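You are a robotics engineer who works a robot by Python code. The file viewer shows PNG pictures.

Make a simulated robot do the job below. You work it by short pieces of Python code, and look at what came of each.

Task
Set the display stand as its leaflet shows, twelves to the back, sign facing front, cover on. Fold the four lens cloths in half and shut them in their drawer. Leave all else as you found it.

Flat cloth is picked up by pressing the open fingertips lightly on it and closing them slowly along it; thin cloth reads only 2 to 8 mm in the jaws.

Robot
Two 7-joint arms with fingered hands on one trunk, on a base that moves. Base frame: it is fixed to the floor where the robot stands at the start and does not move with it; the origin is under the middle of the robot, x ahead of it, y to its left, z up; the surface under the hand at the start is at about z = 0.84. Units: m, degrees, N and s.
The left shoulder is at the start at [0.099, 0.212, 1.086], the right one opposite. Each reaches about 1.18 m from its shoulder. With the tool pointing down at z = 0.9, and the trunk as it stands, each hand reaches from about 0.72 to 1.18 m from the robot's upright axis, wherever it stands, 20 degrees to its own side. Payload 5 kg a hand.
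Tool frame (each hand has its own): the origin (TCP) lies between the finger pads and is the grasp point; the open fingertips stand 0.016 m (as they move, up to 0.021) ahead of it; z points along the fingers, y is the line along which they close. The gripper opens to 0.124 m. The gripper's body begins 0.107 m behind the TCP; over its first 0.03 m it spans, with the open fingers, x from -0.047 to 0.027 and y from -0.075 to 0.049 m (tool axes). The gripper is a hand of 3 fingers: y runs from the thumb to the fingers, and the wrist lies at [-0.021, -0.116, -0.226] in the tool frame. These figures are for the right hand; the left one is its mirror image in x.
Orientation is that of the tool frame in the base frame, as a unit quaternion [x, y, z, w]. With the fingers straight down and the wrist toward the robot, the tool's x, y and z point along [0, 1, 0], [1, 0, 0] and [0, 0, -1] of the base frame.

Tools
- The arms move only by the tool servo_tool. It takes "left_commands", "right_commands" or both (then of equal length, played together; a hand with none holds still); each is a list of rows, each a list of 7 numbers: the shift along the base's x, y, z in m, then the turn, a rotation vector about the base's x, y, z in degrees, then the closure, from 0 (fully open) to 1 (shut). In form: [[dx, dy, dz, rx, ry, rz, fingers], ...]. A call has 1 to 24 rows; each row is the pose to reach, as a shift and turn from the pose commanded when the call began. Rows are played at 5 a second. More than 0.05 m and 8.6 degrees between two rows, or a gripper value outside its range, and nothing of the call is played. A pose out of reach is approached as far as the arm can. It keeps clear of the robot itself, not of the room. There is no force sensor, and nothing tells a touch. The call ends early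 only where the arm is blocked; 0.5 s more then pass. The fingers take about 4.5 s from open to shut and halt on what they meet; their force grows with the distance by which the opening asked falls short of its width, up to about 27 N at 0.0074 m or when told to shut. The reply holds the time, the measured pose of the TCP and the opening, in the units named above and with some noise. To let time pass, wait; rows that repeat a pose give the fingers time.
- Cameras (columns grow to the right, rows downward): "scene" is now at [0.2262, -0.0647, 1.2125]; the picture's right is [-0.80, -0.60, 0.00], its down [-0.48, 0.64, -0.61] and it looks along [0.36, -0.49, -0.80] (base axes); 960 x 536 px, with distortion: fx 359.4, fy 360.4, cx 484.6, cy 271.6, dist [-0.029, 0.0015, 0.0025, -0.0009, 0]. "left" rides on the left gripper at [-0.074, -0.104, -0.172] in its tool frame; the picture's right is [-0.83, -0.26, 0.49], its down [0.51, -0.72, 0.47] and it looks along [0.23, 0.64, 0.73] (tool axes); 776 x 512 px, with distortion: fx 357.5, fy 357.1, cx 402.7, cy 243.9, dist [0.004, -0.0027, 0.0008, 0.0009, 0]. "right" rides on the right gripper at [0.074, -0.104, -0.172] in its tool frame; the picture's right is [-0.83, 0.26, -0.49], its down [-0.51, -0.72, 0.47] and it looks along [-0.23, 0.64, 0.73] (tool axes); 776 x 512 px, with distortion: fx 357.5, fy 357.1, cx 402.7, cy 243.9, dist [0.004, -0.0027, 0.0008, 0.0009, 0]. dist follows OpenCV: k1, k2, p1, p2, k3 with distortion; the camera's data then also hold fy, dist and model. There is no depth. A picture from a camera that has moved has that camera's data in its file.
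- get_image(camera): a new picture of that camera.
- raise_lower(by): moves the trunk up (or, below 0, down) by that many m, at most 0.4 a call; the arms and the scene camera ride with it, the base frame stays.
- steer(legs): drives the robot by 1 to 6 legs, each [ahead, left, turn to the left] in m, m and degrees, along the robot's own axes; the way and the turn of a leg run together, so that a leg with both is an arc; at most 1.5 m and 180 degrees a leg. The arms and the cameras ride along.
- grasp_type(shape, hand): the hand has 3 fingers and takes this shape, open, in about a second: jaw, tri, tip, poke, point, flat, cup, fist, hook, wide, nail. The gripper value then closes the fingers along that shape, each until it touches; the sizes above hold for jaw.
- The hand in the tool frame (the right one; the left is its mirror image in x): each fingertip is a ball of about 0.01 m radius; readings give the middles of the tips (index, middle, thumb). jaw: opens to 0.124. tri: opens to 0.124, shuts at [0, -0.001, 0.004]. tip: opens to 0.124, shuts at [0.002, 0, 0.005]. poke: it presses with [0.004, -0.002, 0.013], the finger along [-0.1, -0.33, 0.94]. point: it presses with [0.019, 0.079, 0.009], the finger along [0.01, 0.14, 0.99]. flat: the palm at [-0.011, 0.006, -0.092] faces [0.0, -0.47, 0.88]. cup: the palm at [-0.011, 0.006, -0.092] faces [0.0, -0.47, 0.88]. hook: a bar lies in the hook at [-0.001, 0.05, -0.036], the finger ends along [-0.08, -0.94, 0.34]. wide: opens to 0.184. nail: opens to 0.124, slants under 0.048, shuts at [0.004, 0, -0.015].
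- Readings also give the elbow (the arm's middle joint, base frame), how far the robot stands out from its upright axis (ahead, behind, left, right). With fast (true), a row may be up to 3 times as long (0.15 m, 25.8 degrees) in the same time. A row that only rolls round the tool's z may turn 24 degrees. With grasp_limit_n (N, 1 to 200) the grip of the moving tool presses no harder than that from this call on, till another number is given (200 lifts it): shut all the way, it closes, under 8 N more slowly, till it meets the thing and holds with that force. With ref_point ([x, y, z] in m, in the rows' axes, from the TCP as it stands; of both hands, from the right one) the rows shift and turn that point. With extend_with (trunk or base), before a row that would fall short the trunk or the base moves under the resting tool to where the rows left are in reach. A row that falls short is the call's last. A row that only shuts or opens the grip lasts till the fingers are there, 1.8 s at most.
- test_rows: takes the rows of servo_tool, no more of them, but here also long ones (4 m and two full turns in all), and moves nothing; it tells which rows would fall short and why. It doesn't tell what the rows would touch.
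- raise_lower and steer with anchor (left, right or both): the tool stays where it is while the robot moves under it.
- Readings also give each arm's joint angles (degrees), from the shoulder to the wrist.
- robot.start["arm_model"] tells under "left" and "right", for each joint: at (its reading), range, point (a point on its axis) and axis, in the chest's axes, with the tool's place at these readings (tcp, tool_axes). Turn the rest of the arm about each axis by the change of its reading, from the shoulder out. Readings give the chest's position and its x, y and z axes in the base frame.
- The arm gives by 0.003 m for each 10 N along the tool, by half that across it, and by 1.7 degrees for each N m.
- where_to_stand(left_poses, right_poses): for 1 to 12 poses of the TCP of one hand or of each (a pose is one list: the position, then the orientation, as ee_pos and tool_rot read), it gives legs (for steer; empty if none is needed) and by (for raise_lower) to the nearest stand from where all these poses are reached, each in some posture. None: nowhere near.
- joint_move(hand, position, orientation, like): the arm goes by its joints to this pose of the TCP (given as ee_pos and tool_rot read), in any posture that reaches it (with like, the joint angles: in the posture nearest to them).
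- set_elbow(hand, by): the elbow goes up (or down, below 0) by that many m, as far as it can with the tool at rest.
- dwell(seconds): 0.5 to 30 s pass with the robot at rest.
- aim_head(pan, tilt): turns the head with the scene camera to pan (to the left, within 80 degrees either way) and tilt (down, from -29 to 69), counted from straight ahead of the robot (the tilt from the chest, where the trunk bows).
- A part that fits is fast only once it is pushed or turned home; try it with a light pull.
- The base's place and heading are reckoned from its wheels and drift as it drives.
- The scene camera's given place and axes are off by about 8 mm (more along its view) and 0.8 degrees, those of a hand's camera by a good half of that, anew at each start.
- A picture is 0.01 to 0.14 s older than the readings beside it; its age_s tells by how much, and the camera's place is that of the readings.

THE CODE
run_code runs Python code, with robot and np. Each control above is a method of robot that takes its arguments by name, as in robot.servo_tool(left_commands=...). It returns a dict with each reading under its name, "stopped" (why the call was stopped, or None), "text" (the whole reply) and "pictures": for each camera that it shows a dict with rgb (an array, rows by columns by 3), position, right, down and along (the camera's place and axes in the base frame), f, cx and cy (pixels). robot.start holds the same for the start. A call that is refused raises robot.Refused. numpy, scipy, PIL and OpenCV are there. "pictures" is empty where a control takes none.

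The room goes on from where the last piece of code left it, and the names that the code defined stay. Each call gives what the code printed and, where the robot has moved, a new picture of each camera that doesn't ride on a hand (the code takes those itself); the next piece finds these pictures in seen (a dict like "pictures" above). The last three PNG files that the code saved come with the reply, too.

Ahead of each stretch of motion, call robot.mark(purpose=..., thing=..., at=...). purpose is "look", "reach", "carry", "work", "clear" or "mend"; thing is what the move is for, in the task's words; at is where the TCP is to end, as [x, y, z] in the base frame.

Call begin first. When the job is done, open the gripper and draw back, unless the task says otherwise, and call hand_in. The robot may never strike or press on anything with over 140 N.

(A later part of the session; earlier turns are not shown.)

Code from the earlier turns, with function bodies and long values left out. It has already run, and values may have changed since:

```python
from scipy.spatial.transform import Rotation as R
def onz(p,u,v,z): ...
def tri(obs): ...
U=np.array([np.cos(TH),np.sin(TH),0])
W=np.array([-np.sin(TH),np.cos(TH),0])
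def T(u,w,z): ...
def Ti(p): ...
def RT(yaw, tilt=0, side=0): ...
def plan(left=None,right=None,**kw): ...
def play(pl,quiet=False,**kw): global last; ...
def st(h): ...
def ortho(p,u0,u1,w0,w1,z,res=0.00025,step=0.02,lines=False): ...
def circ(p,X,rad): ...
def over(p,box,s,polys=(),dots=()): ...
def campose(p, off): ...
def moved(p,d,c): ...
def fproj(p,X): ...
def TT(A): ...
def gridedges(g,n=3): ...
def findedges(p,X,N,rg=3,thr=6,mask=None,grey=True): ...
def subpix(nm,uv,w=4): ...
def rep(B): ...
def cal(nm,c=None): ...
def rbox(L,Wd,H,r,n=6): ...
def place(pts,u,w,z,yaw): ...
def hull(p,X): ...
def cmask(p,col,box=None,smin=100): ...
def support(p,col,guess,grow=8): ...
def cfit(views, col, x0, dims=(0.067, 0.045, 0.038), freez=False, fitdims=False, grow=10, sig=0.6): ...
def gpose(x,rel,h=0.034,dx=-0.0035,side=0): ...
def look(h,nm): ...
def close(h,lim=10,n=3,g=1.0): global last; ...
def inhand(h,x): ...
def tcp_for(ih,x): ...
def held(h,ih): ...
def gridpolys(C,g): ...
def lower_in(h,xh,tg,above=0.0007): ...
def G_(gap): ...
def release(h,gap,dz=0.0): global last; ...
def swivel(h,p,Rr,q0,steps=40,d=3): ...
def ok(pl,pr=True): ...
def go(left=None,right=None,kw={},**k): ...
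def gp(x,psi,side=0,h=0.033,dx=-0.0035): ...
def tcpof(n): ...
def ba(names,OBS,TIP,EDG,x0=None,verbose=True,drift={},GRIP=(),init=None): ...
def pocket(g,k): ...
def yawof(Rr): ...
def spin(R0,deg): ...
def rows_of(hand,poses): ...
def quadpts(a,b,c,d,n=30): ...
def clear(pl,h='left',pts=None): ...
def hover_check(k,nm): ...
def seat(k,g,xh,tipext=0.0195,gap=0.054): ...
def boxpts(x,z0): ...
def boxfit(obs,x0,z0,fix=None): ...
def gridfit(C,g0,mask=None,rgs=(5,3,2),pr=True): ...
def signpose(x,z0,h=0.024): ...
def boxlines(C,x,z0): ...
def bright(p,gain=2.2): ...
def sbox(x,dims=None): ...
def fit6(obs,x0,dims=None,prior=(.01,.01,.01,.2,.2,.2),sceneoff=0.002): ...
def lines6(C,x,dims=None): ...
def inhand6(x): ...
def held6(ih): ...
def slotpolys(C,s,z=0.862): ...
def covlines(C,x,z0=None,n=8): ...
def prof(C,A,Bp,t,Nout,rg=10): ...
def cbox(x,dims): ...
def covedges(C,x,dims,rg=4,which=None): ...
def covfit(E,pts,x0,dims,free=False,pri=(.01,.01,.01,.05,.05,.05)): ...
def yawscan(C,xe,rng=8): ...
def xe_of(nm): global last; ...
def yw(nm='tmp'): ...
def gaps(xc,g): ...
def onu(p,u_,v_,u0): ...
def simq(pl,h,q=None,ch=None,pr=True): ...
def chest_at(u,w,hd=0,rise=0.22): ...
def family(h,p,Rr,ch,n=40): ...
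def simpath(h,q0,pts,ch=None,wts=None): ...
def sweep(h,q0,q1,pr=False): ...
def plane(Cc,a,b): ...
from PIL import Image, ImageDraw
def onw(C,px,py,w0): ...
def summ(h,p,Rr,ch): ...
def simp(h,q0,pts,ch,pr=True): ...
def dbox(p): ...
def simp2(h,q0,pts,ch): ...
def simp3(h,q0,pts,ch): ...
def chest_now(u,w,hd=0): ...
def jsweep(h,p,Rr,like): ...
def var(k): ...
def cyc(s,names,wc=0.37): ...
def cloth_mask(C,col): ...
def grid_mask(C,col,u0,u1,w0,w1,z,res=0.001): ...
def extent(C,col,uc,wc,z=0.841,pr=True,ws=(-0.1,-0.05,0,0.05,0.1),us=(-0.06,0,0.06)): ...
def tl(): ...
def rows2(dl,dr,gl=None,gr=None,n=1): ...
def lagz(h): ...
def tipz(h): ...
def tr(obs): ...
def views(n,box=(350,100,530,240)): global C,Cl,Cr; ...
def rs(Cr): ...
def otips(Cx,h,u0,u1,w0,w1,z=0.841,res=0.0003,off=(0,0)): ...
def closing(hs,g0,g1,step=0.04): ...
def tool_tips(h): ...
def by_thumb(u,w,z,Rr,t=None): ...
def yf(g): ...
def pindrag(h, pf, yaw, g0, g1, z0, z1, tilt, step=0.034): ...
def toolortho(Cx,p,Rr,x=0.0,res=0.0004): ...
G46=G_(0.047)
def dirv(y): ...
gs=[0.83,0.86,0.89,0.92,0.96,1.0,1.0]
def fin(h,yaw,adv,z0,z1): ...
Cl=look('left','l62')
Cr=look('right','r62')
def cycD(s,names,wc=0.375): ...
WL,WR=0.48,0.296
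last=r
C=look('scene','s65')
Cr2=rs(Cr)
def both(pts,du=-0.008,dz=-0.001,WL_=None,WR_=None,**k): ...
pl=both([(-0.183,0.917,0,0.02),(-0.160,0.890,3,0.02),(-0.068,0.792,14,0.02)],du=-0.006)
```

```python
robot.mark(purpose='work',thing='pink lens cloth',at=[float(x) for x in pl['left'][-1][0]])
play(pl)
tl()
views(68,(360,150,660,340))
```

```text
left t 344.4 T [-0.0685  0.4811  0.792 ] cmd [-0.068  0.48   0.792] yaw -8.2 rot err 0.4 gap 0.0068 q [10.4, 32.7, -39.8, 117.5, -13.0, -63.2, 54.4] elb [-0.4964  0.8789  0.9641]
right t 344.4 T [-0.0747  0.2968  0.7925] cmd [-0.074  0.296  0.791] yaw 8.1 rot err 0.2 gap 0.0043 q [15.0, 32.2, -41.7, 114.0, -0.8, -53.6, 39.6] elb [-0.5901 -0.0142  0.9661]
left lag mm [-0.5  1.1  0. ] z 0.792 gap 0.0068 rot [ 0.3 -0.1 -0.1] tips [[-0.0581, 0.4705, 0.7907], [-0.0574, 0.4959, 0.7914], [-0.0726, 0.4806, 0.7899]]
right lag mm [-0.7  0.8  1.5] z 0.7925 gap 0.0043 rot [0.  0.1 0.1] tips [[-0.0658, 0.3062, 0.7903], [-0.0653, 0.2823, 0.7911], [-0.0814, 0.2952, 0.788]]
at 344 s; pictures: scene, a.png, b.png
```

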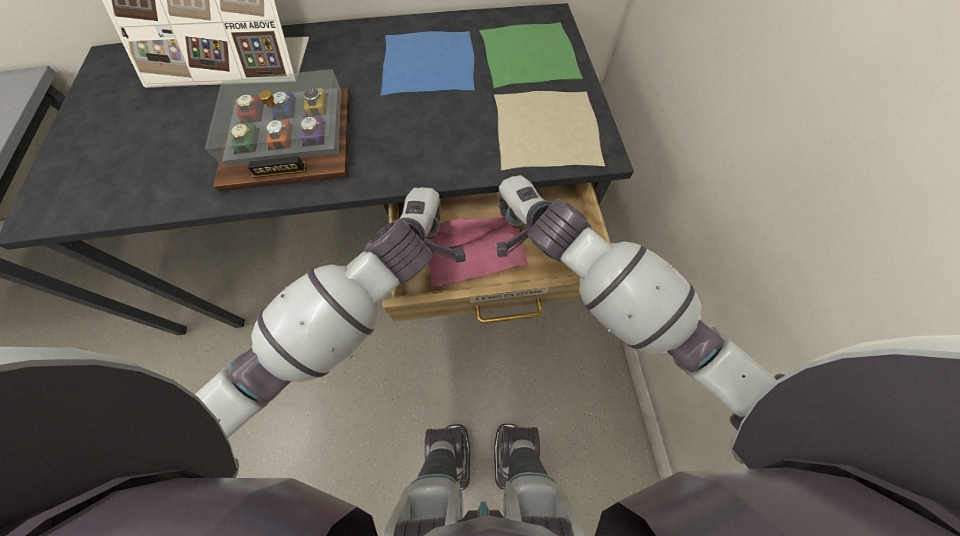

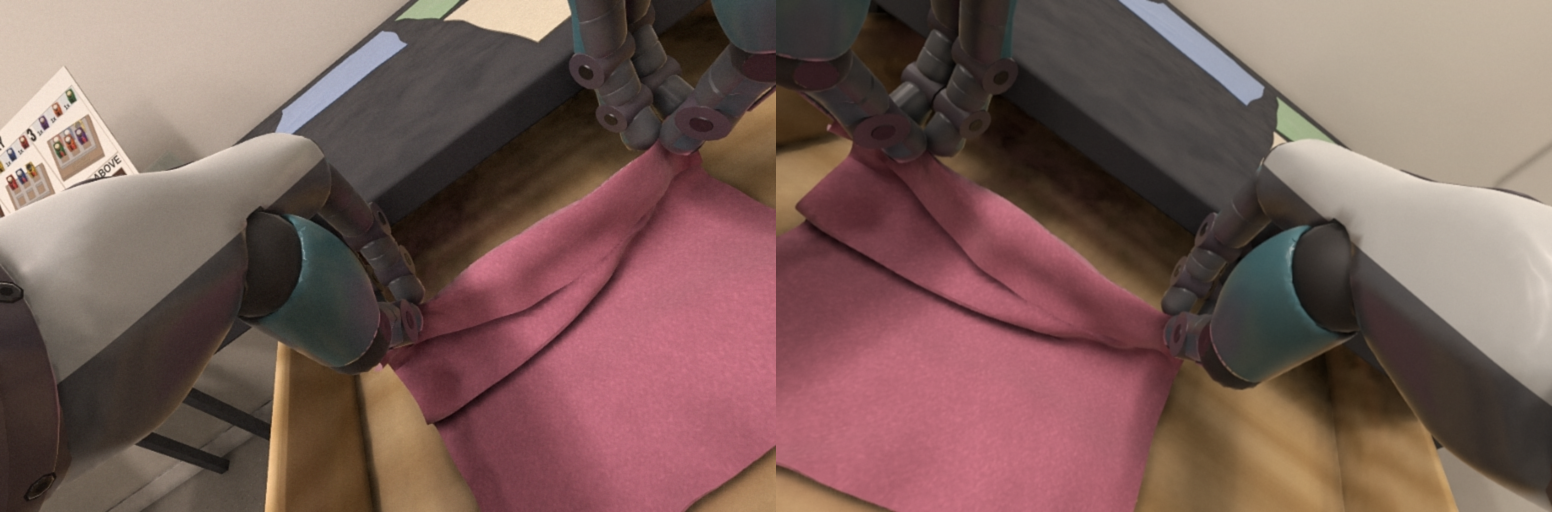

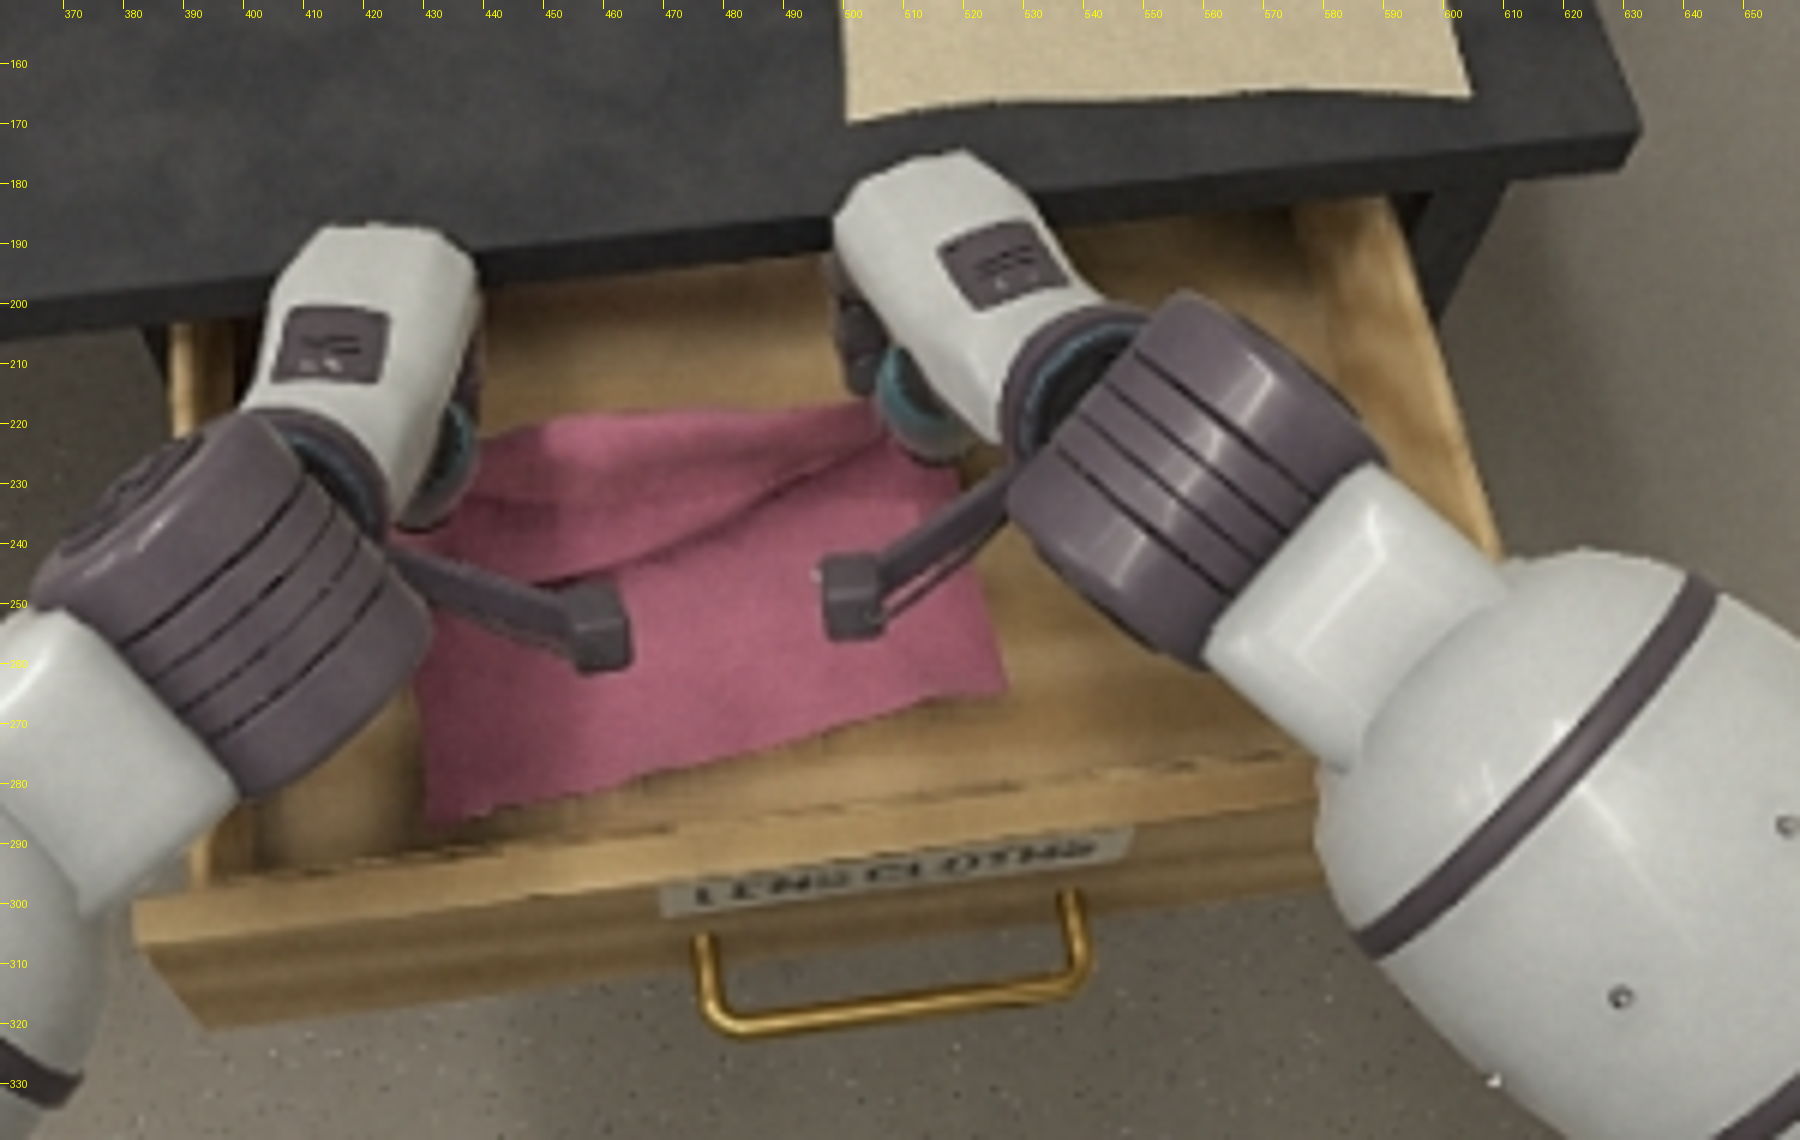

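```python
Cr2=rs(Cr)
print('BL',Ti(onz(C,430.5,287.5,0.719)),'BR',Ti(onz(C,527.3,264.5,0.719)),'mid',Ti(onz(C,480,275,0.719)))
X,e=tri([(Cl,427,424),(Cr2,797-776,208)]);print('flap',Ti(X),e)
X,e=tri([(Cl,383,367),(Cr2,829-776,127)]);print('lipL',Ti(X),e)
a=over(Cl,(340,130,776,512),3); b=over(Cr,(0,90,460,470),3)
a.save('a.png'); b.save('b.png')
```

```text
BL [-0.1966  0.506   0.719 ] BR [-0.1717  0.2672  0.719 ] mid [-0.1821  0.3854  0.719 ]
flap [-0.1035  0.5091  0.7348] [[0.7, 1.2], [1.3, -1.1]]
lipL [-0.0954  0.5009  0.7906] [[0.2, 0.4], [0.4, -0.4]]
at 344 s; pictures: a.png, b.png
```

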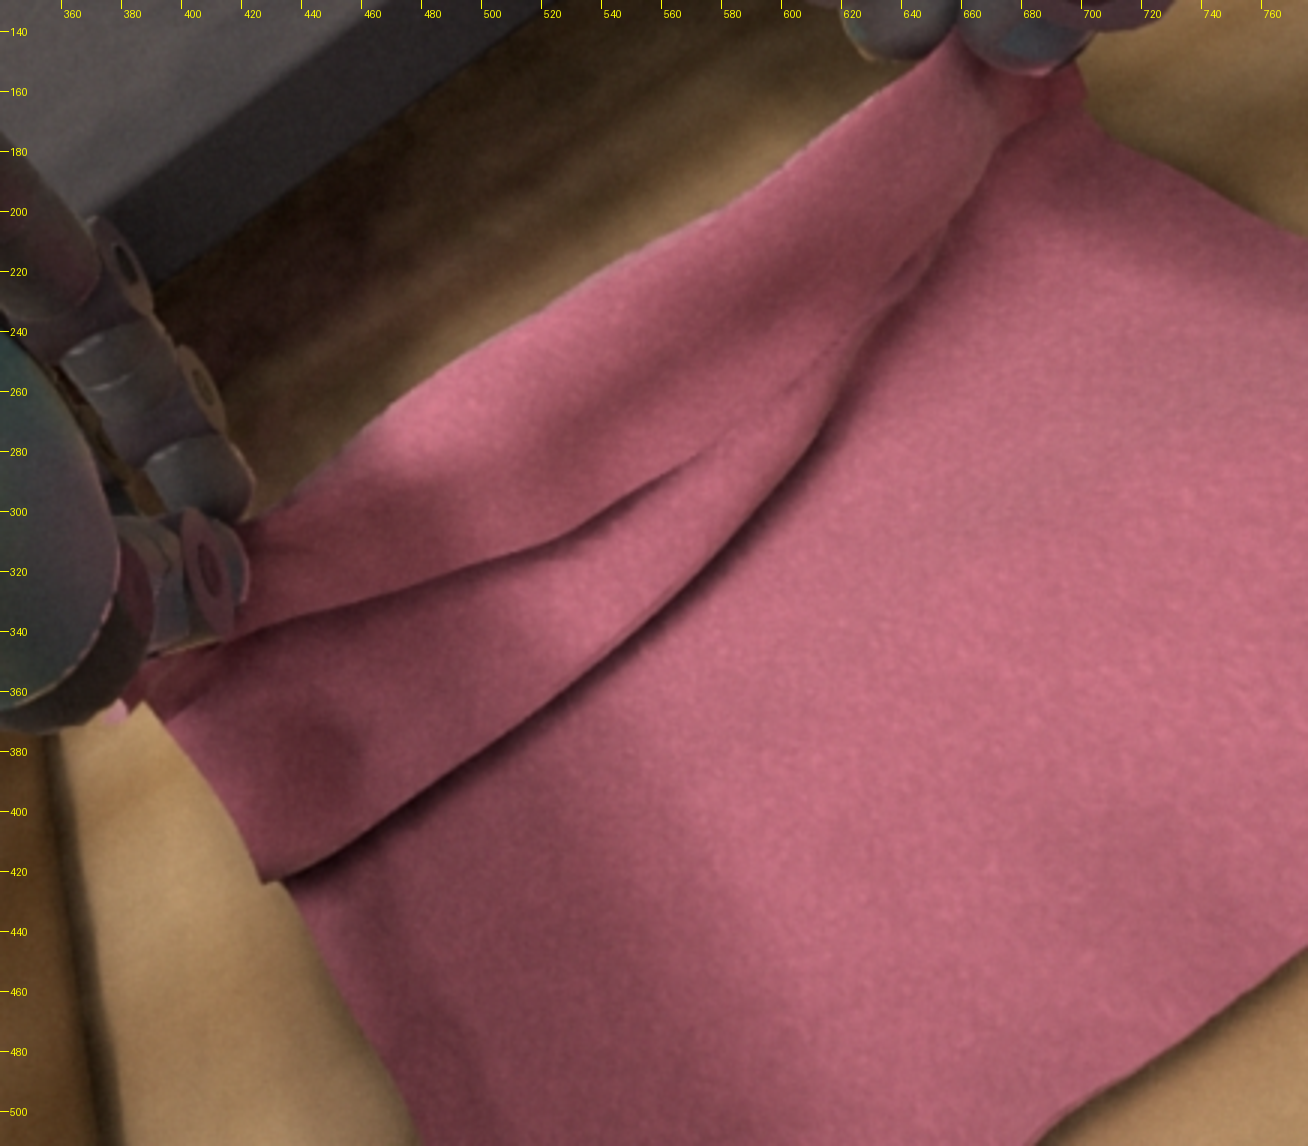

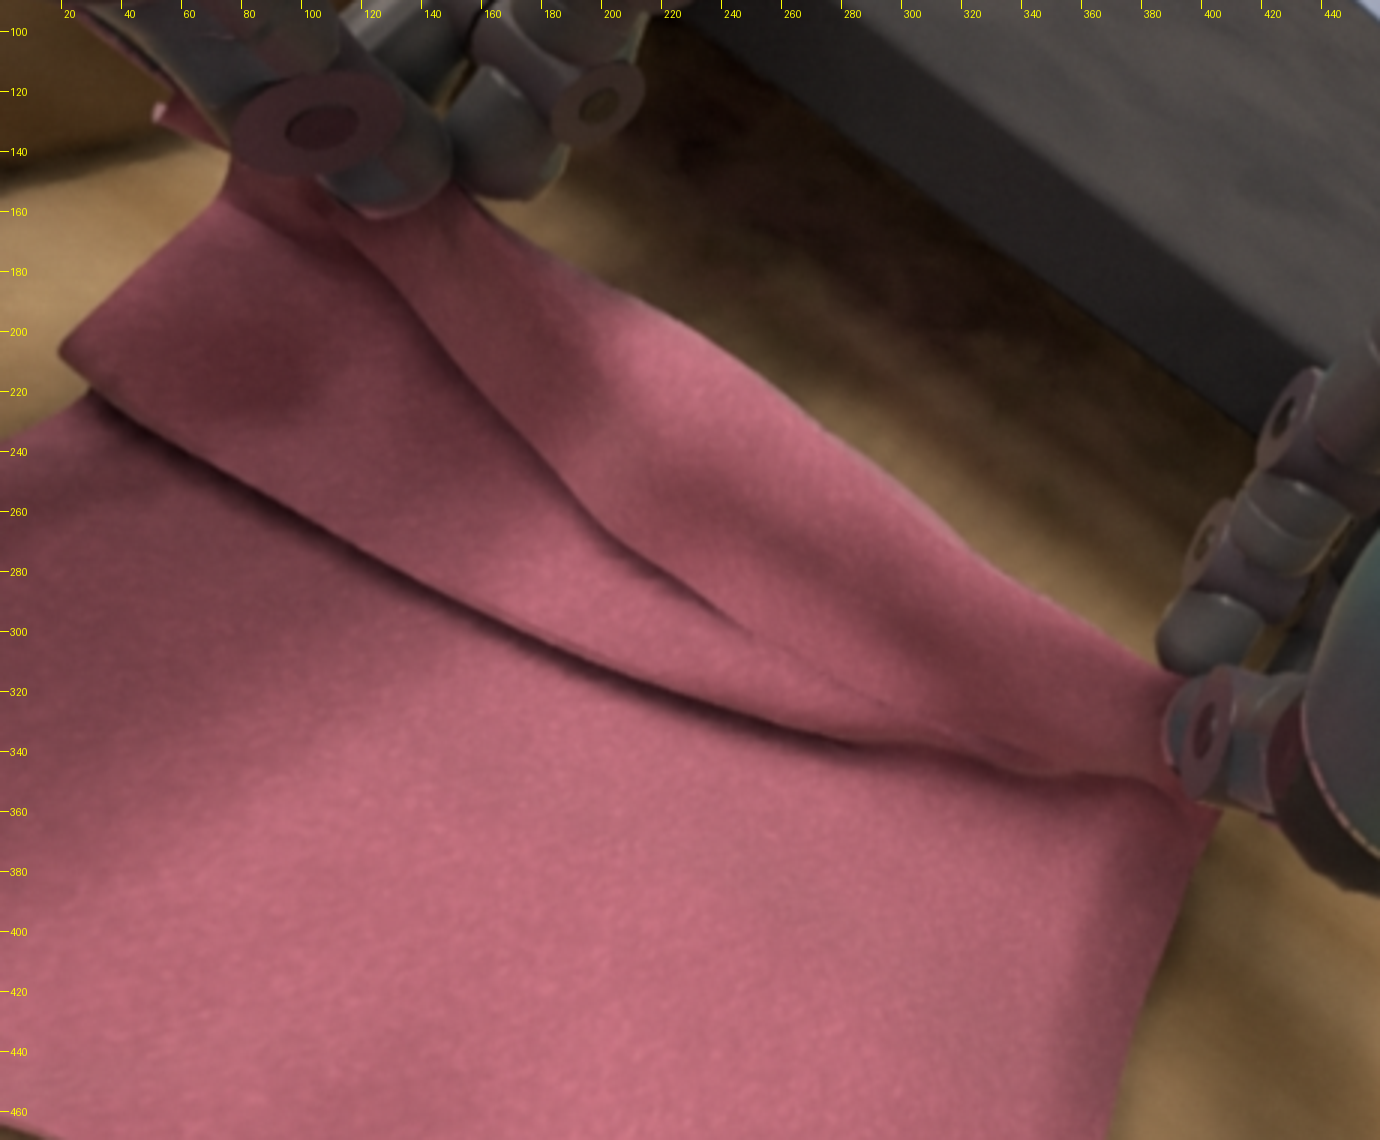

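```python
def intool(h,X): 
    Rr=R.from_quat(last[h+'_tool_rot']); return np.round(Rr.inv().apply(X-np.array(last[h+'_ee_pos'])),4)
for nm,obs in dict(L_PIP=[(Cl,378,216),(Cr2,1001-776,76)],L_DIP=[(Cl,406,258),(Cr2,975-776,123)]).items():
    X,e=tri(obs); print(nm,Ti(X),intool('left',X),e)
for nm,obs in dict(R_PIP=[(Cl,586,71),(Cr2,428,228)],R_DIP=[(Cl,612,121),(Cr2,402,271)]).items():
    X,e=tri(obs); print(nm,Ti(X),intool('right',X-0.005*U-0.007*W),e)
# table edge as seen by the hand cameras
a=ortho(Cl,-0.08,0.04,0.25,0.55,0.84,res=0.0003,step=0.02,lines=True); b=ortho(Cr2,-0.08,0.04,0.25,0.55,0.84,res=0.0003,step=0.02,lines=True)
im=Image.new('RGB',(a.width,a.height*2)); im.paste(a,(0,0)); im.paste(b,(0,a.height)); im.point(lambda v:min(255,int(v*1.8))).save('a.png')
```

```text
L_PIP [-0.0565  0.4545  0.8454] [-0.0244  0.0281 -0.0481] [[0.6, 0.8], [0.5, -0.9]]
L_DIP [-0.0617  0.4573  0.8164] [-0.0225  0.0157 -0.0214] [[0.1, 0.2], [0.1, -0.2]]
R_PIP [-0.0582  0.3296  0.8434] [ 0.024   0.0268 -0.0458] [[-1.2, -1.9], [-1.2, 1.6]]
R_DIP [-0.0591  0.3246  0.8104] [ 0.0191  0.0173 -0.0141] [[-1.7, -2.3], [-1.6, 2.2]]
at 344 s; pictures: a.png
```

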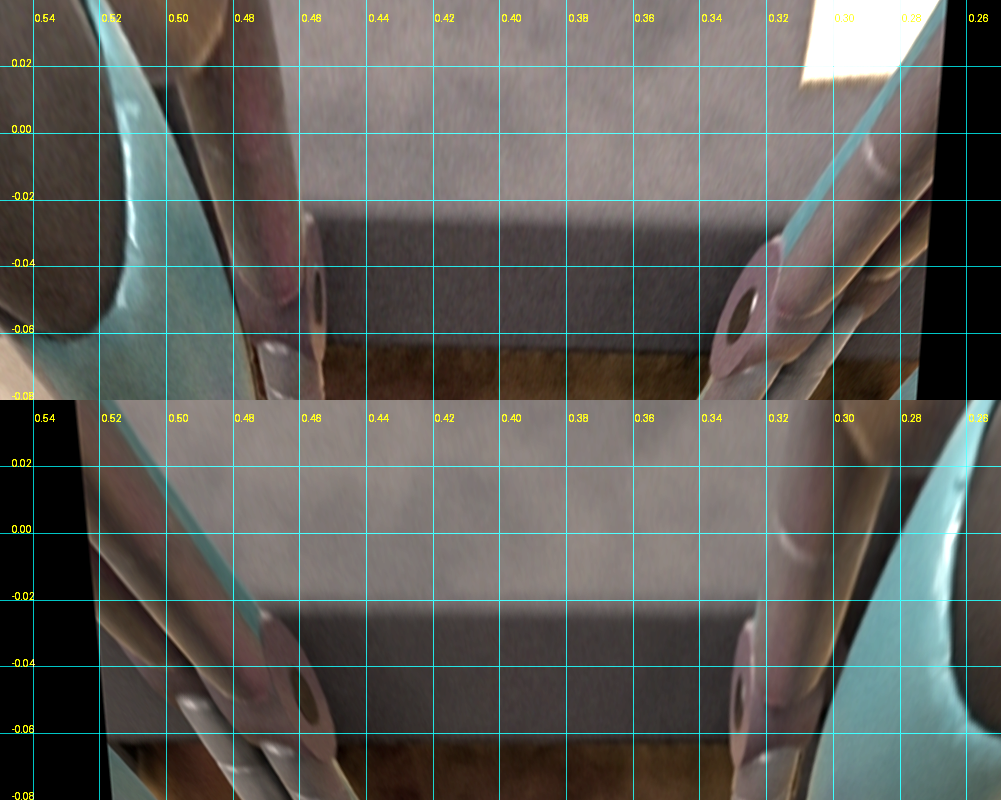

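```python
L=[dict(p=T(-0.057,WL,0.808),R=RT(-8,23),v=0.012,w=4),dict(p=T(-0.052,WL,0.785),R=RT(-8,28),v=0.012,w=4)]
Rr=[dict(p=T(-0.062,WR,0.794),R=RT(8,23),v=0.012,w=4),dict(p=T(-0.056,WR,0.768),R=RT(8,28),v=0.012,w=4)]
pl=plan(L,Rr,smooth=0.5)
print(len(pl['left']),ok(pl))
for h in pl: simq(pl,h)
robot.mark(purpose='work',thing='pink lens cloth',at=[float(x) for x in pl['left'][-1][0]])
play(pl)
tl()
views(69,(360,150,660,340))
```

```text
6 True
   [ 10.  33. -40. 118. -15. -62.  55.] [-0.5   0.88  0.96] 0.0
   [  9.  32. -39. 118. -19. -60.  57.] [-0.51  0.88  0.96] 0.0
   [  8.  32. -39. 118. -23. -57.  59.] [-0.52  0.88  0.96] 0.0
   [  6.  32. -39. 116. -27. -54.  61.] [-0.53  0.88  0.96] 0.0001
   [  5.  31. -38. 114. -31. -51.  64.] [-0.54  0.87  0.95] 0.0001
   [  5.  30. -38. 114. -33. -50.  65.] [-0.54  0.87  0.95] 0.0
   [  5.  30. -38. 114. -33. -50.  65.] [-0.54  0.87  0.95] 0.0
   [ 14.  32. -41. 114.  -3. -52.  40.] [-0.6  -0.01  0.96] 0.0
   [ 13.  32. -40. 113.  -6. -48.  42.] [-0.61 -0.01  0.96] 0.0001
   [ 11.  31. -39. 113. -10. -44.  43.] [-0.62 -0.    0.96] 0.0001
   [  9.  30. -38. 111. -14. -40.  45.] [-0.63  0.01  0.95] 0.0001
   [  8.  29. -37. 109. -17. -36.  46.] [-0.64  0.02  0.95] 0.0001
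   [  7.  28. -37. 108. -19. -34.  46.] [-0.64  0.02  0.94] 0.0
   [  7.  28. -37. 108. -19. -34.  46.] [-0.64  0.02  0.94] 0.0
left t 347.9 T [-0.0523  0.4807  0.7861] cmd [-0.052  0.48   0.785] yaw -7.9 rot err 0.3 gap 0.0068 q [4.5, 30.6, -38.0, 113.8, -33.5, -49.7, 64.9] elb [-0.5395  0.8701  0.9529]
right t 347.9 T [-0.0572  0.2964  0.7704] cmd [-0.056  0.296  0.768] yaw 8.0 rot err 0.7 gap 0.004 q [6.8, 27.9, -36.4, 108.3, -20.3, -34.0, 47.2] elb [-0.6431  0.0231  0.944 ]
left lag mm [-0.3  0.7  1.1] z 0.7861 gap 0.0068 rot [-0.2 -0.1  0. ] tips [[-0.042, 0.4701, 0.7878], [-0.0413, 0.4955, 0.7876], [-0.0558, 0.4801, 0.7831]]
right lag mm [-1.2  0.4  2.4] z 0.7704 gap 0.004 rot [-0.3 -0.6 -0.1] tips [[-0.0481, 0.3059, 0.7708], [-0.0481, 0.2823, 0.7707], [-0.0626, 0.295, 0.7643]]
at 348 s; pictures: scene, a.png, b.png
```

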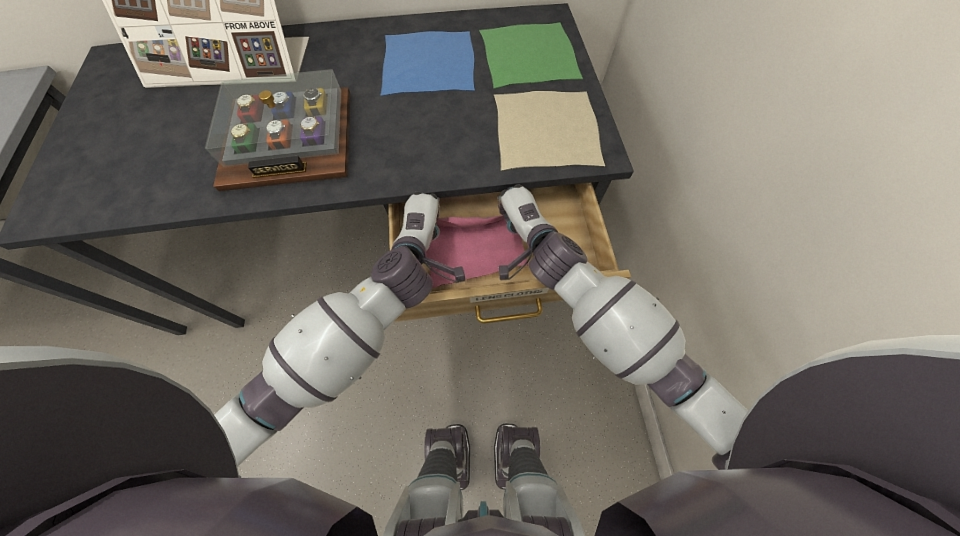

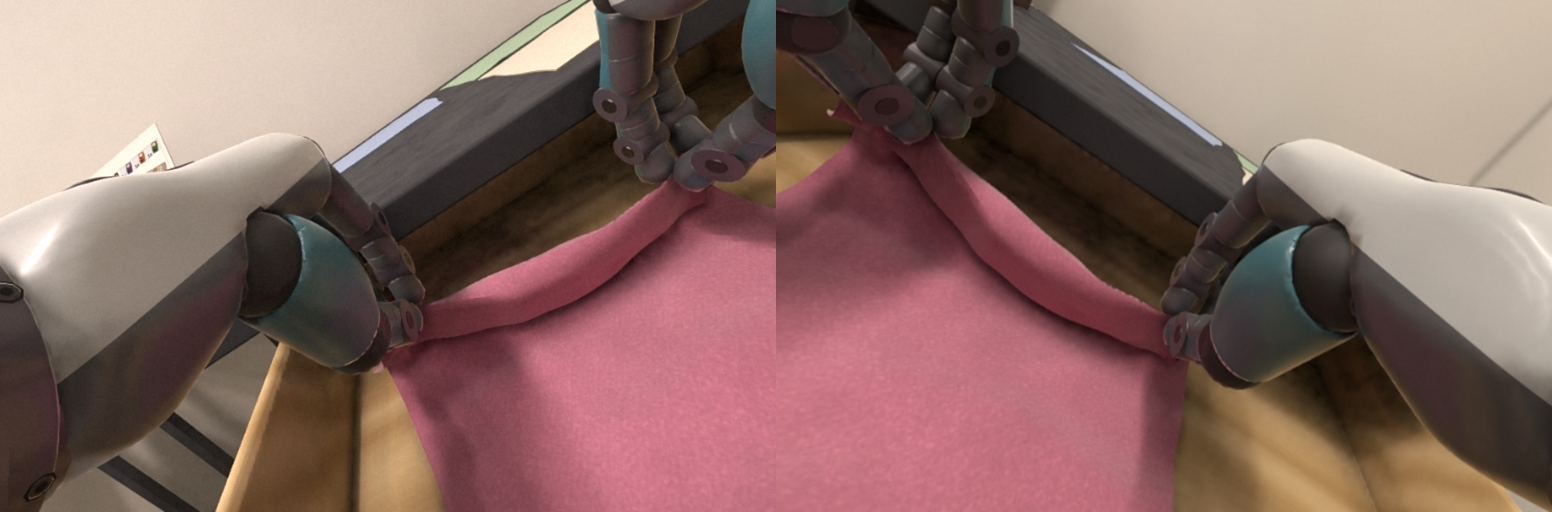

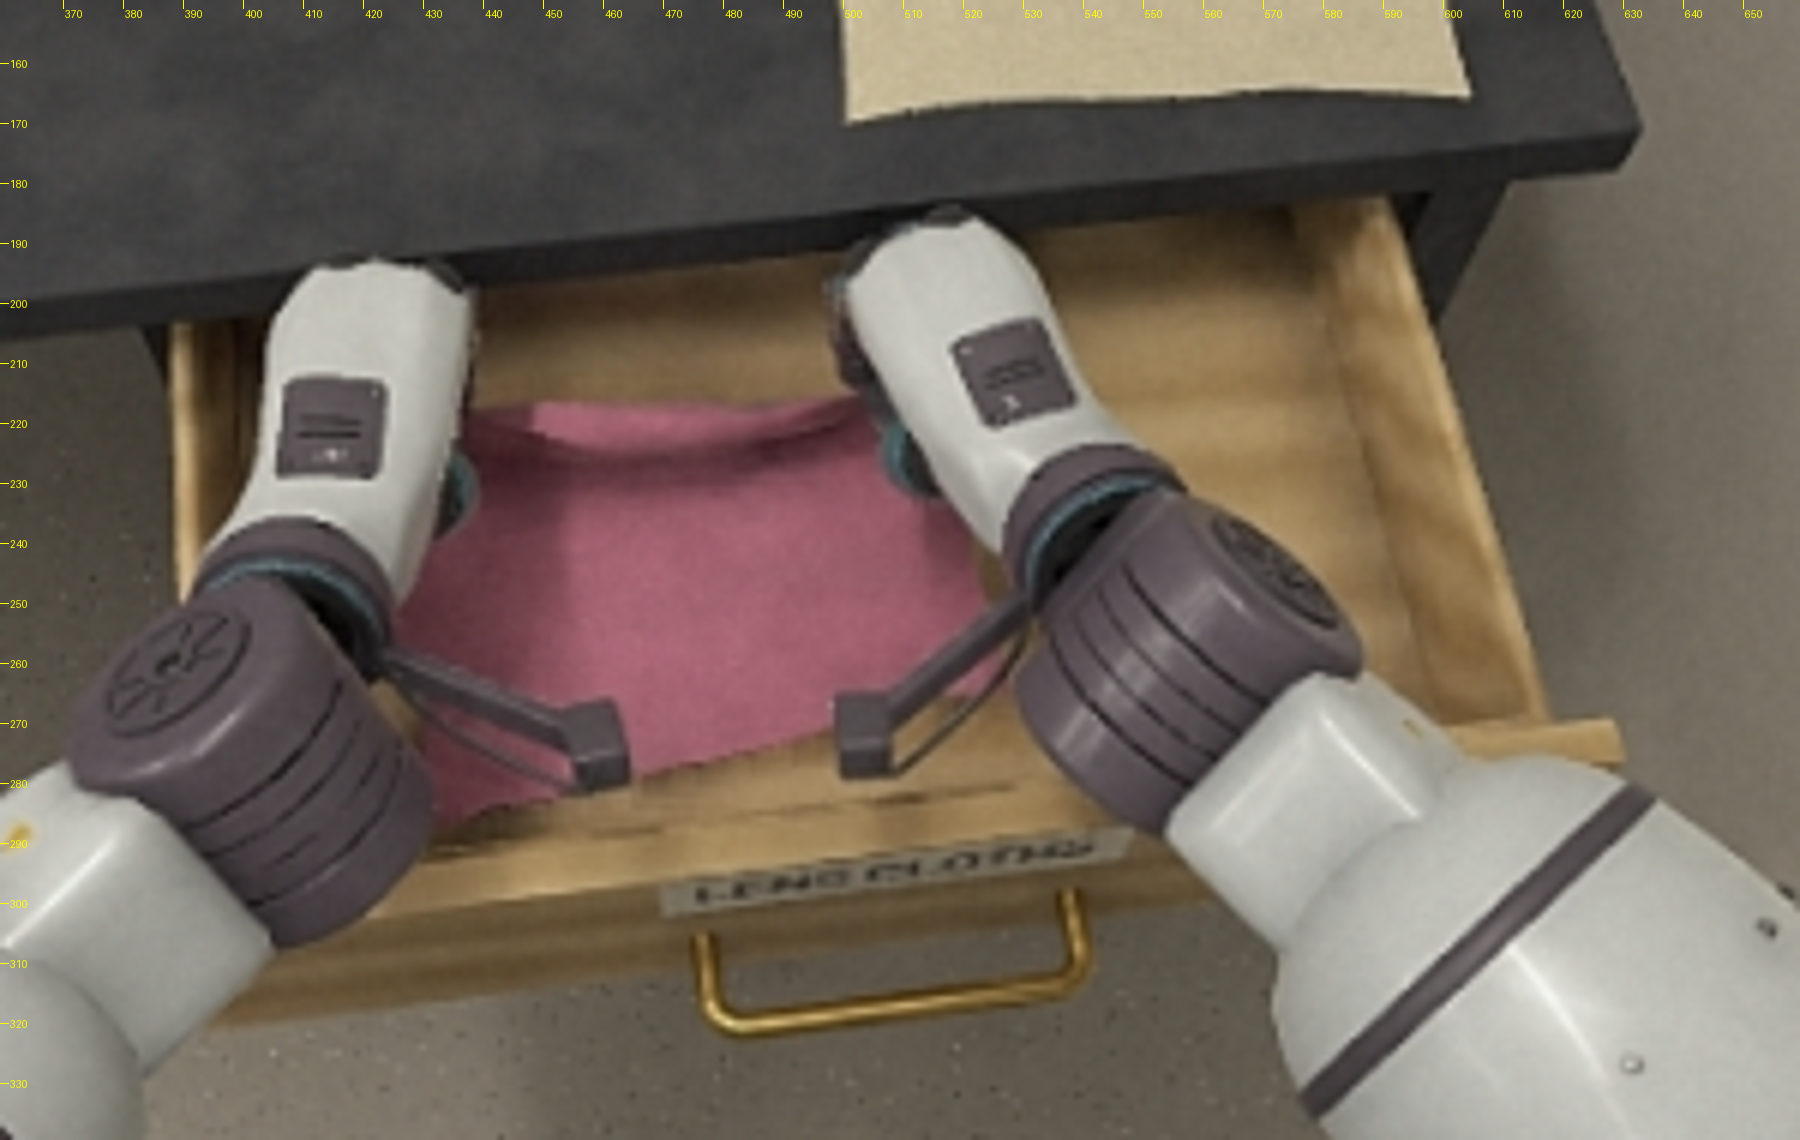

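```python
Cr2=rs(Cr)
gam=lambda im,g=0.7: im.point(lambda v:int(255*(v/255)**g))
gam(over(Cl,(360,150,740,400),4)).save('a.png'); gam(over(Cr,(30,80,430,390),4)).save('b.png')
```

```text
at 348 s; pictures: a.png, b.png
```

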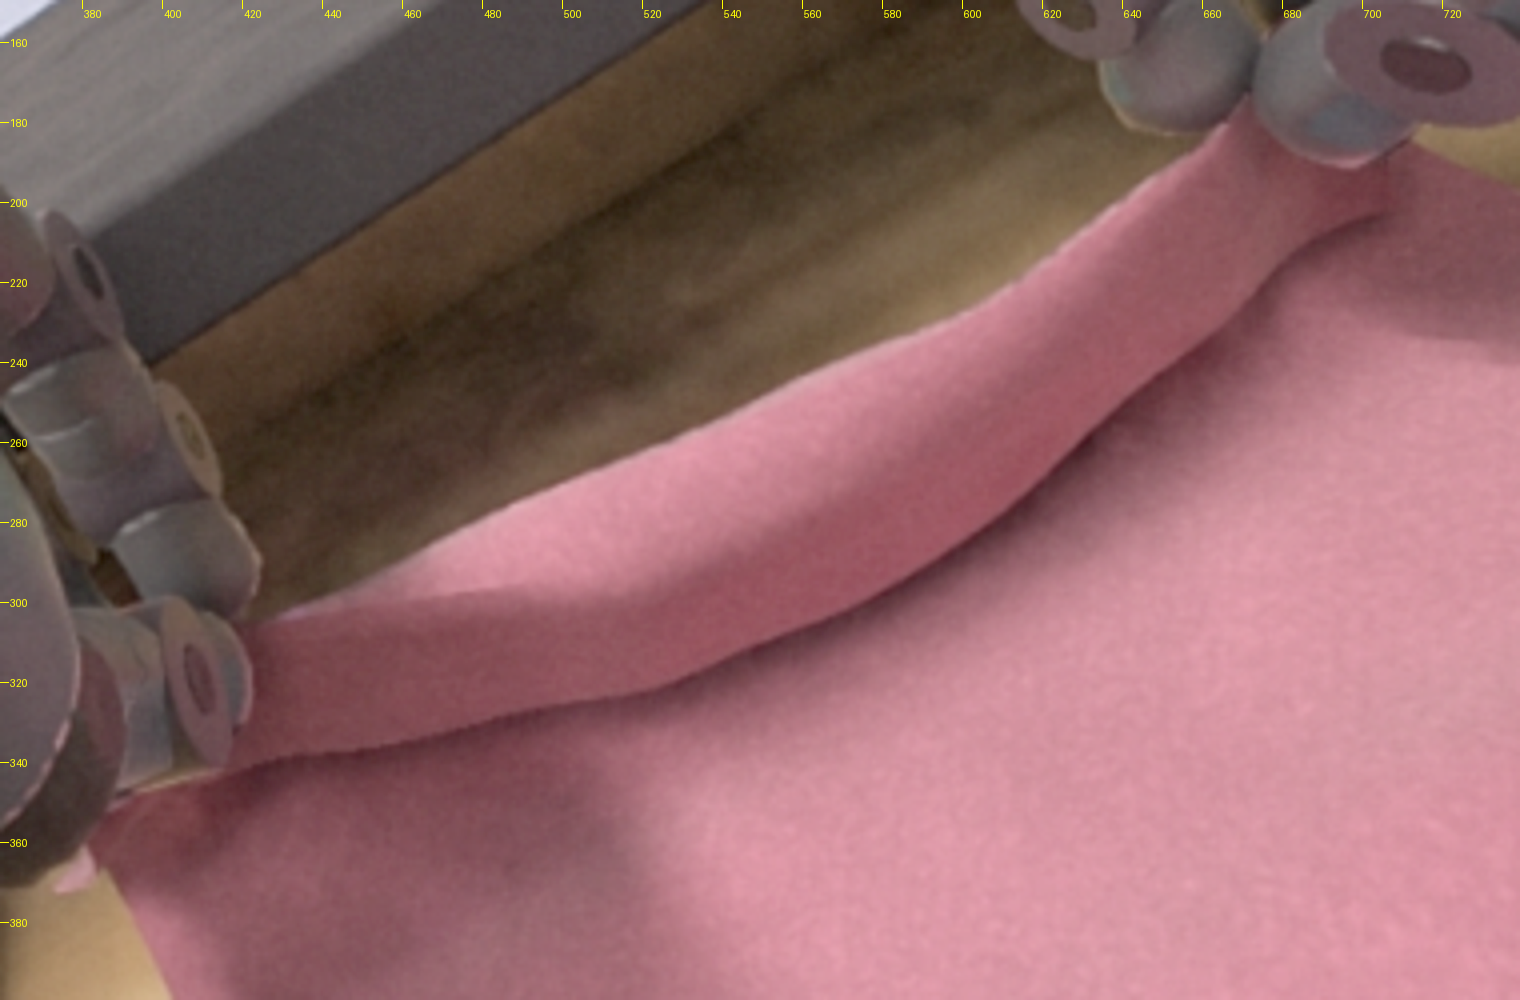

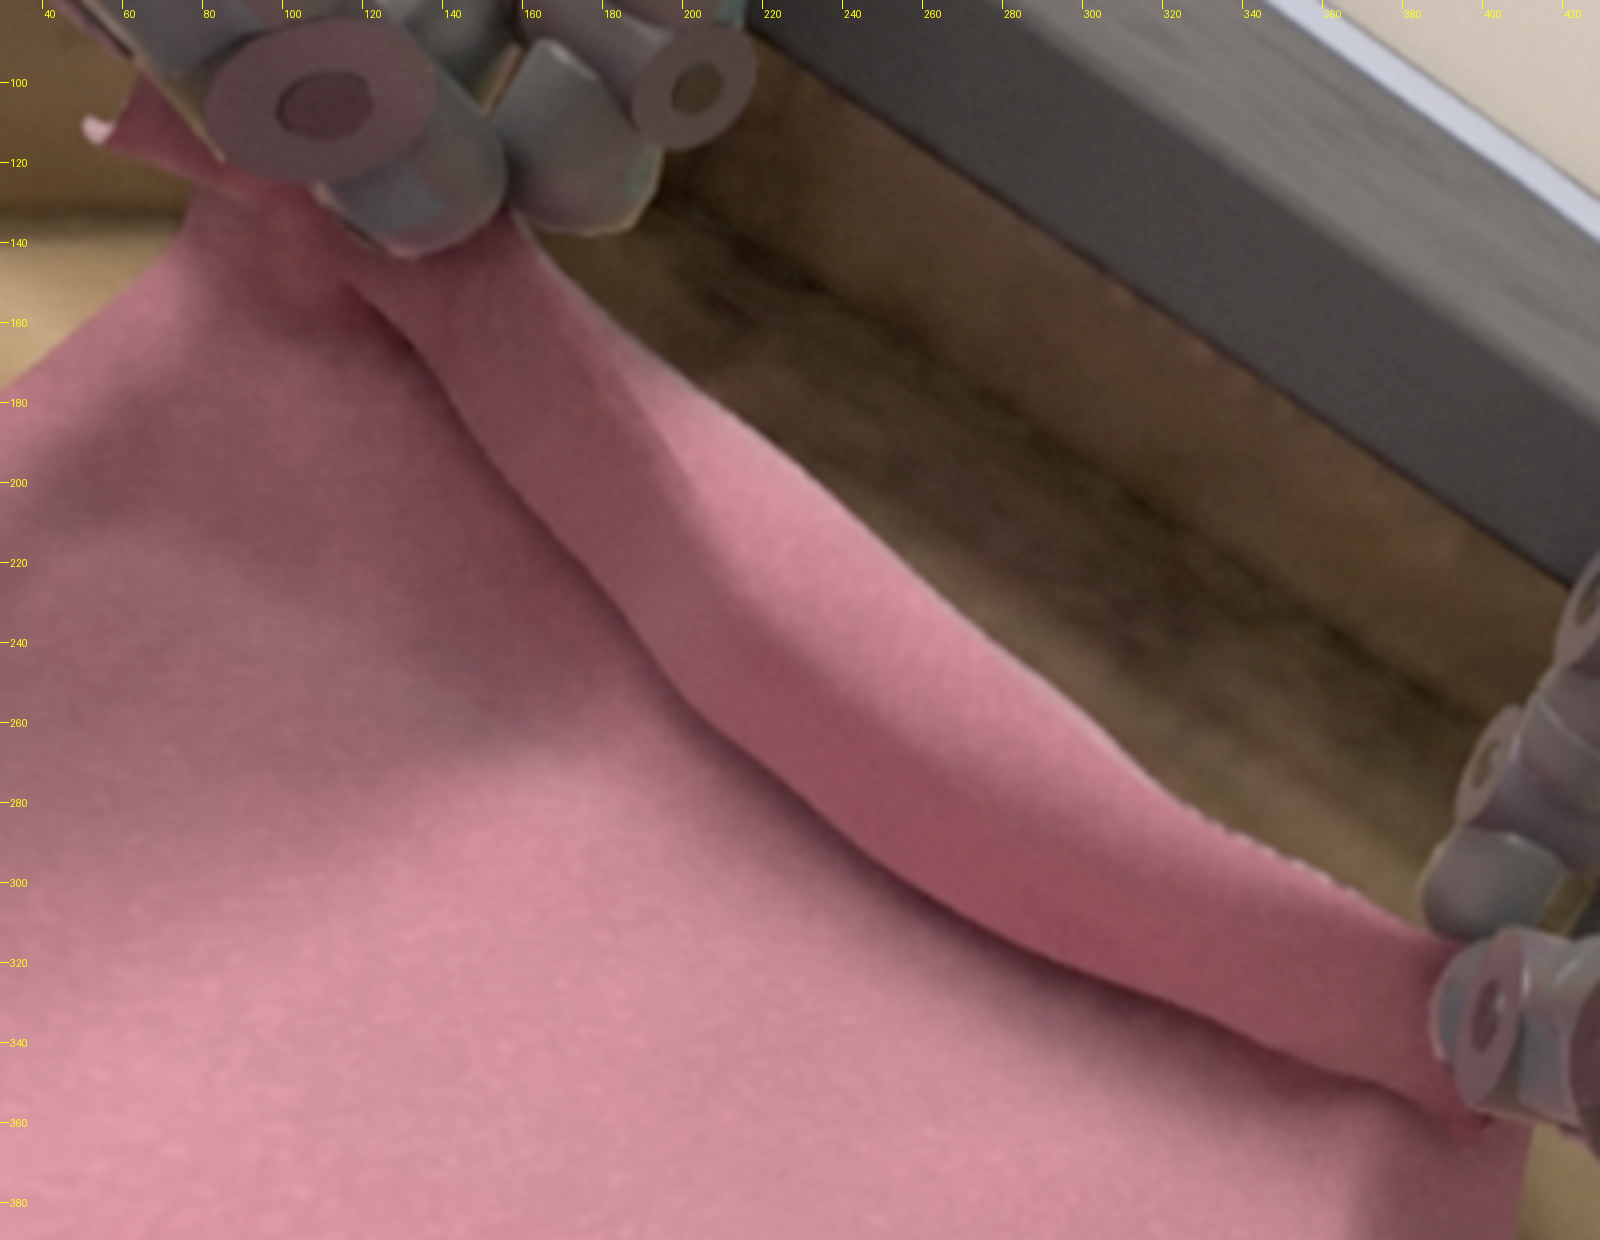

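```python
def curve3(Ca,pa,Cb,pb):
    pb=np.array(pb,float); t=np.linspace(0,len(pb)-1,300); Q=np.c_[np.interp(t,np.arange(len(pb)),pb[:,0]),np.interp(t,np.arange(len(pb)),pb[:,1])]
    for p in pa:
        best=[]
        for q in Q:
            X,e=tri([(Ca,*p),(Cb,*q)]); best.append((np.abs(e).sum(),Ti(X),q))
        b=min(best,key=lambda x:x[0]); print(p,'->',np.round(b[2]),b[1],round(b[0],1))
print('lower');curve3(Cl,[(440,337),(480,329),(520,322),(560,306),(600,284),(640,249),(680,214)],Cr2,[(115,148),(135,170),(160,203),(200,252),(260,305),(320,329),(380,351),(395,362)])
print('crest');curve3(Cl,[(440,298),(480,278),(520,262),(560,244),(600,227),(640,199)],Cr2,[(158,132),(180,162),(240,205),(300,255),(340,288),(390,313)])
# scene vs left
print('scene lower');curve3(C,[(445,223.5),(455,225),(465,226),(475,225.5),(485,224),(495,221)],Cl,[(420,342),(440,337),(480,329),(520,322),(560,306),(600,284),(640,249),(680,214),(700,203)])
print('scene crest');curve3(C,[(445,217),(455,216.3),(465,216.5),(475,217),(485,217.5),(495,216)],Cl,[(425,304),(440,298),(480,278),(520,262),(560,244),(600,227),(640,199),(665,178)])
```

```text
lower
(440, 337) -> [138. 174.] [-0.0595  0.4688  0.7609] 0.0
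(480, 329) -> [167. 212.] [-0.0625  0.4463  0.7529] 0.0
(520, 322) -> [235. 283.] [0.0243 0.4198 0.6691] 0.0
(560, 306) -> [257. 303.] [-0.0114  0.3897  0.6924] 0.8
(600, 284) -> [192. 243.] [-0.1325  0.3976  0.7964] 0.0
(640, 249) -> [131. 166.] [-0.1687  0.3988  0.8308] 0.0
(680, 214) -> [363. 345.] [-0.0632  0.3184  0.7479] 0.0
crest
(440, 298) -> [168. 146.] [-0.0704  0.4536  0.7898] 0.0
(480, 278) -> [160. 135.] [-0.114   0.4309  0.8134] 0.0
(520, 262) -> [164. 140.] [-0.1328  0.4174  0.8218] 0.0
(560, 244) -> [161. 137.] [-0.1491  0.408   0.8301] 0.0
(600, 227) -> [162. 138.] [-0.1599  0.4009  0.8353] 0.0
(640, 199) -> [348. 292.] [-0.0784  0.3436  0.7804] 0.0
scene lower
(445, 223.5) -> [473. 330.] [-0.0368  0.4528  0.735 ] 0.4
(455, 225) -> [511. 324.] [-0.0384  0.4286  0.7244] 0.0
(465, 226) -> [549. 310.] [-0.0434  0.4037  0.7216] 0.0
(475, 225.5) -> [585. 292.] [-0.0447  0.3781  0.72  ] 0.1
(485, 224) -> [619. 267.] [-0.0465  0.3526  0.7242] 0.2
(495, 221) -> [652. 239.] [-0.043   0.3262  0.7267] 0.2
scene crest
(445, 217) -> [450. 293.] [-0.0416  0.4501  0.7719] 0.5
(455, 216.3) -> [485. 276.] [-0.0406  0.4258  0.7679] 0.0
(465, 216.5) -> [523. 261.] [-0.0419  0.4016  0.7633] 0.1
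(475, 217) -> [561. 244.] [-0.0458  0.3774  0.7615] 0.2
(485, 217.5) -> [601. 226.] [-0.0492  0.3532  0.759 ] 0.0
(495, 216) -> [639. 200.] [-0.0498  0.3283  0.761 ] 0.2
at 348 s; pictures: none, as the robot has not moved
```

```python
Ca,Cb=cal('s67'),cal('l67')
print('edge');curve3(Ca,[(440,247.5),(450,248.5),(470,249),(490,247.5),(505,244.5)],Cb,[(410,335),(440,328),(480,316),(540,290),(600,250),(660,208),(700,175)])
print('crest');curve3(Ca,[(450,229.5),(470,226),(490,223),(505,222.5)],Cb,[(422,302),(440,280),(500,230),(560,188),(600,163),(640,148)])
print(gs,G46)
```

```text
edge
(440, 247.5) -> [463. 321.] [-0.162   0.466   0.8464] 0.0
(450, 248.5) -> [486. 313.] [-0.1755  0.4453  0.8618] 0.0
(470, 249) -> [538. 291.] [-0.1941  0.4062  0.8837] 0.4
(490, 247.5) -> [586. 259.] [-0.1852  0.3643  0.8616] 0.0
(505, 244.5) -> [635. 226.] [-0.1997  0.3377  0.8941] 0.0
crest
(450, 229.5) -> [454. 268.] [-0.1794  0.4392  0.9423] 0.4
(470, 226) -> [504. 227.] [-0.1794  0.4021  0.9458] 0.0
(490, 223) -> [555. 192.] [-0.1662  0.3626  0.9253] 0.0
(505, 222.5) -> [600. 163.] [-0.1726  0.335   0.9309] 0.0
[0.83, 0.86, 0.89, 0.92, 0.96, 1.0, 1.0] 0.6224899598393574
at 348 s; pictures: none, as the robot has not moved
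```

```python
L=[dict(p=T(-0.078,WL+0.005,0.803),R=RT(-8,16),v=0.014,w=5),dict(p=T(-0.122,WL+0.006,0.789),R=RT(-9,2),v=0.014,w=5)]
Rr=[dict(p=T(-0.074,WR-0.006,0.788),R=RT(8,16),v=0.014,w=5),dict(p=T(-0.103,WR-0.007,0.777),R=RT(9,2),v=0.014,w=5)]
pl=plan(L,Rr,smooth=0.8)
print(len(pl['left']),ok(pl))
for h in pl: simq(pl,h)
robot.mark(purpose='work',thing='pink lens cloth',at=[float(x) for x in pl['left'][-1][0]])
play(pl)
tl()
views(70,(360,150,660,340))
```

```text
8 True
   [  5.  31. -38. 114. -32. -51.  64.] [-0.54  0.87  0.95] 0.0
   [  6.  32. -39. 117. -25. -55.  60.] [-0.53  0.88  0.96] 0.0
   [  8.  33. -39. 119. -19. -60.  57.] [-0.52  0.88  0.96] 0.0
   [  9.  34. -39. 120. -13. -64.  55.] [-0.51  0.89  0.97] 0.0
   [  9.  34. -40. 121.  -9. -67.  53.] [-0.5   0.89  0.97] 0.0
   [ 10.  34. -40. 121.  -5. -70.  52.] [-0.5   0.89  0.97] 0.0
   [ 11.  34. -40. 121.  -2. -73.  51.] [-0.49  0.89  0.97] 0.0
   [ 11.  34. -40. 121.  -1. -73.  50.] [-0.49  0.89  0.97] 0.0001
   [ 11.  34. -40. 121.  -1. -73.  50.] [-0.49  0.89  0.97] 0.0001
   [  8.  29. -37. 108. -18. -36.  46.] [-0.64  0.02  0.95] 0.0
   [ 10.  31. -39. 110. -13. -41.  45.] [-0.62  0.    0.96] 0.0
   [ 12.  32. -41. 112.  -7. -46.  43.] [-0.61 -0.01  0.96] 0.0
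   [ 15.  33. -42. 114.  -2. -51.  41.] [-0.6  -0.02  0.97] 0.0
   [ 16.  34. -43. 114.   2. -56.  40.] [-0.59 -0.03  0.97] 0.0
   [ 18.  34. -44. 114.   6. -60.  38.] [-0.58 -0.03  0.98] 0.0
   [ 19.  34. -45. 114.  10. -63.  37.] [-0.57 -0.03  0.98] 0.0
   [ 19.  34. -45. 114.  10. -64.  37.] [-0.57 -0.03  0.98] 0.0001
   [ 19.  34. -45. 114.  10. -64.  37.] [-0.57 -0.03  0.98] 0.0001
left t 350.3 T [-0.1225  0.4866  0.7896] cmd [-0.122  0.486  0.789] yaw -9.0 rot err 0.1 gap 0.0065 q [10.8, 34.3, -40.0, 121.7, -1.1, -73.3, 50.3] elb [-0.493   0.8895  0.9701]
right t 350.3 T [-0.1042  0.2905  0.7788] cmd [-0.103  0.289  0.777] yaw 9.0 rot err 0.2 gap 0.004 q [19.2, 34.1, -44.4, 114.3, 10.4, -63.9, 36.7] elb [-0.5662 -0.0309  0.9799]
left lag mm [-0.5  0.6  0.6] z 0.7896 gap 0.0065 rot [-0.  0. -0.] tips [[-0.1124, 0.4777, 0.786], [-0.1114, 0.5012, 0.7871], [-0.1269, 0.4862, 0.7883]]
right lag mm [-1.2  1.5  1.8] z 0.7788 gap 0.004 rot [ 0.1 -0.1  0. ] tips [[-0.0961, 0.3, 0.7746], [-0.0941, 0.2757, 0.7764], [-0.1103, 0.2893, 0.7764]]
at 350 s; pictures: scene, a.png, b.png
```

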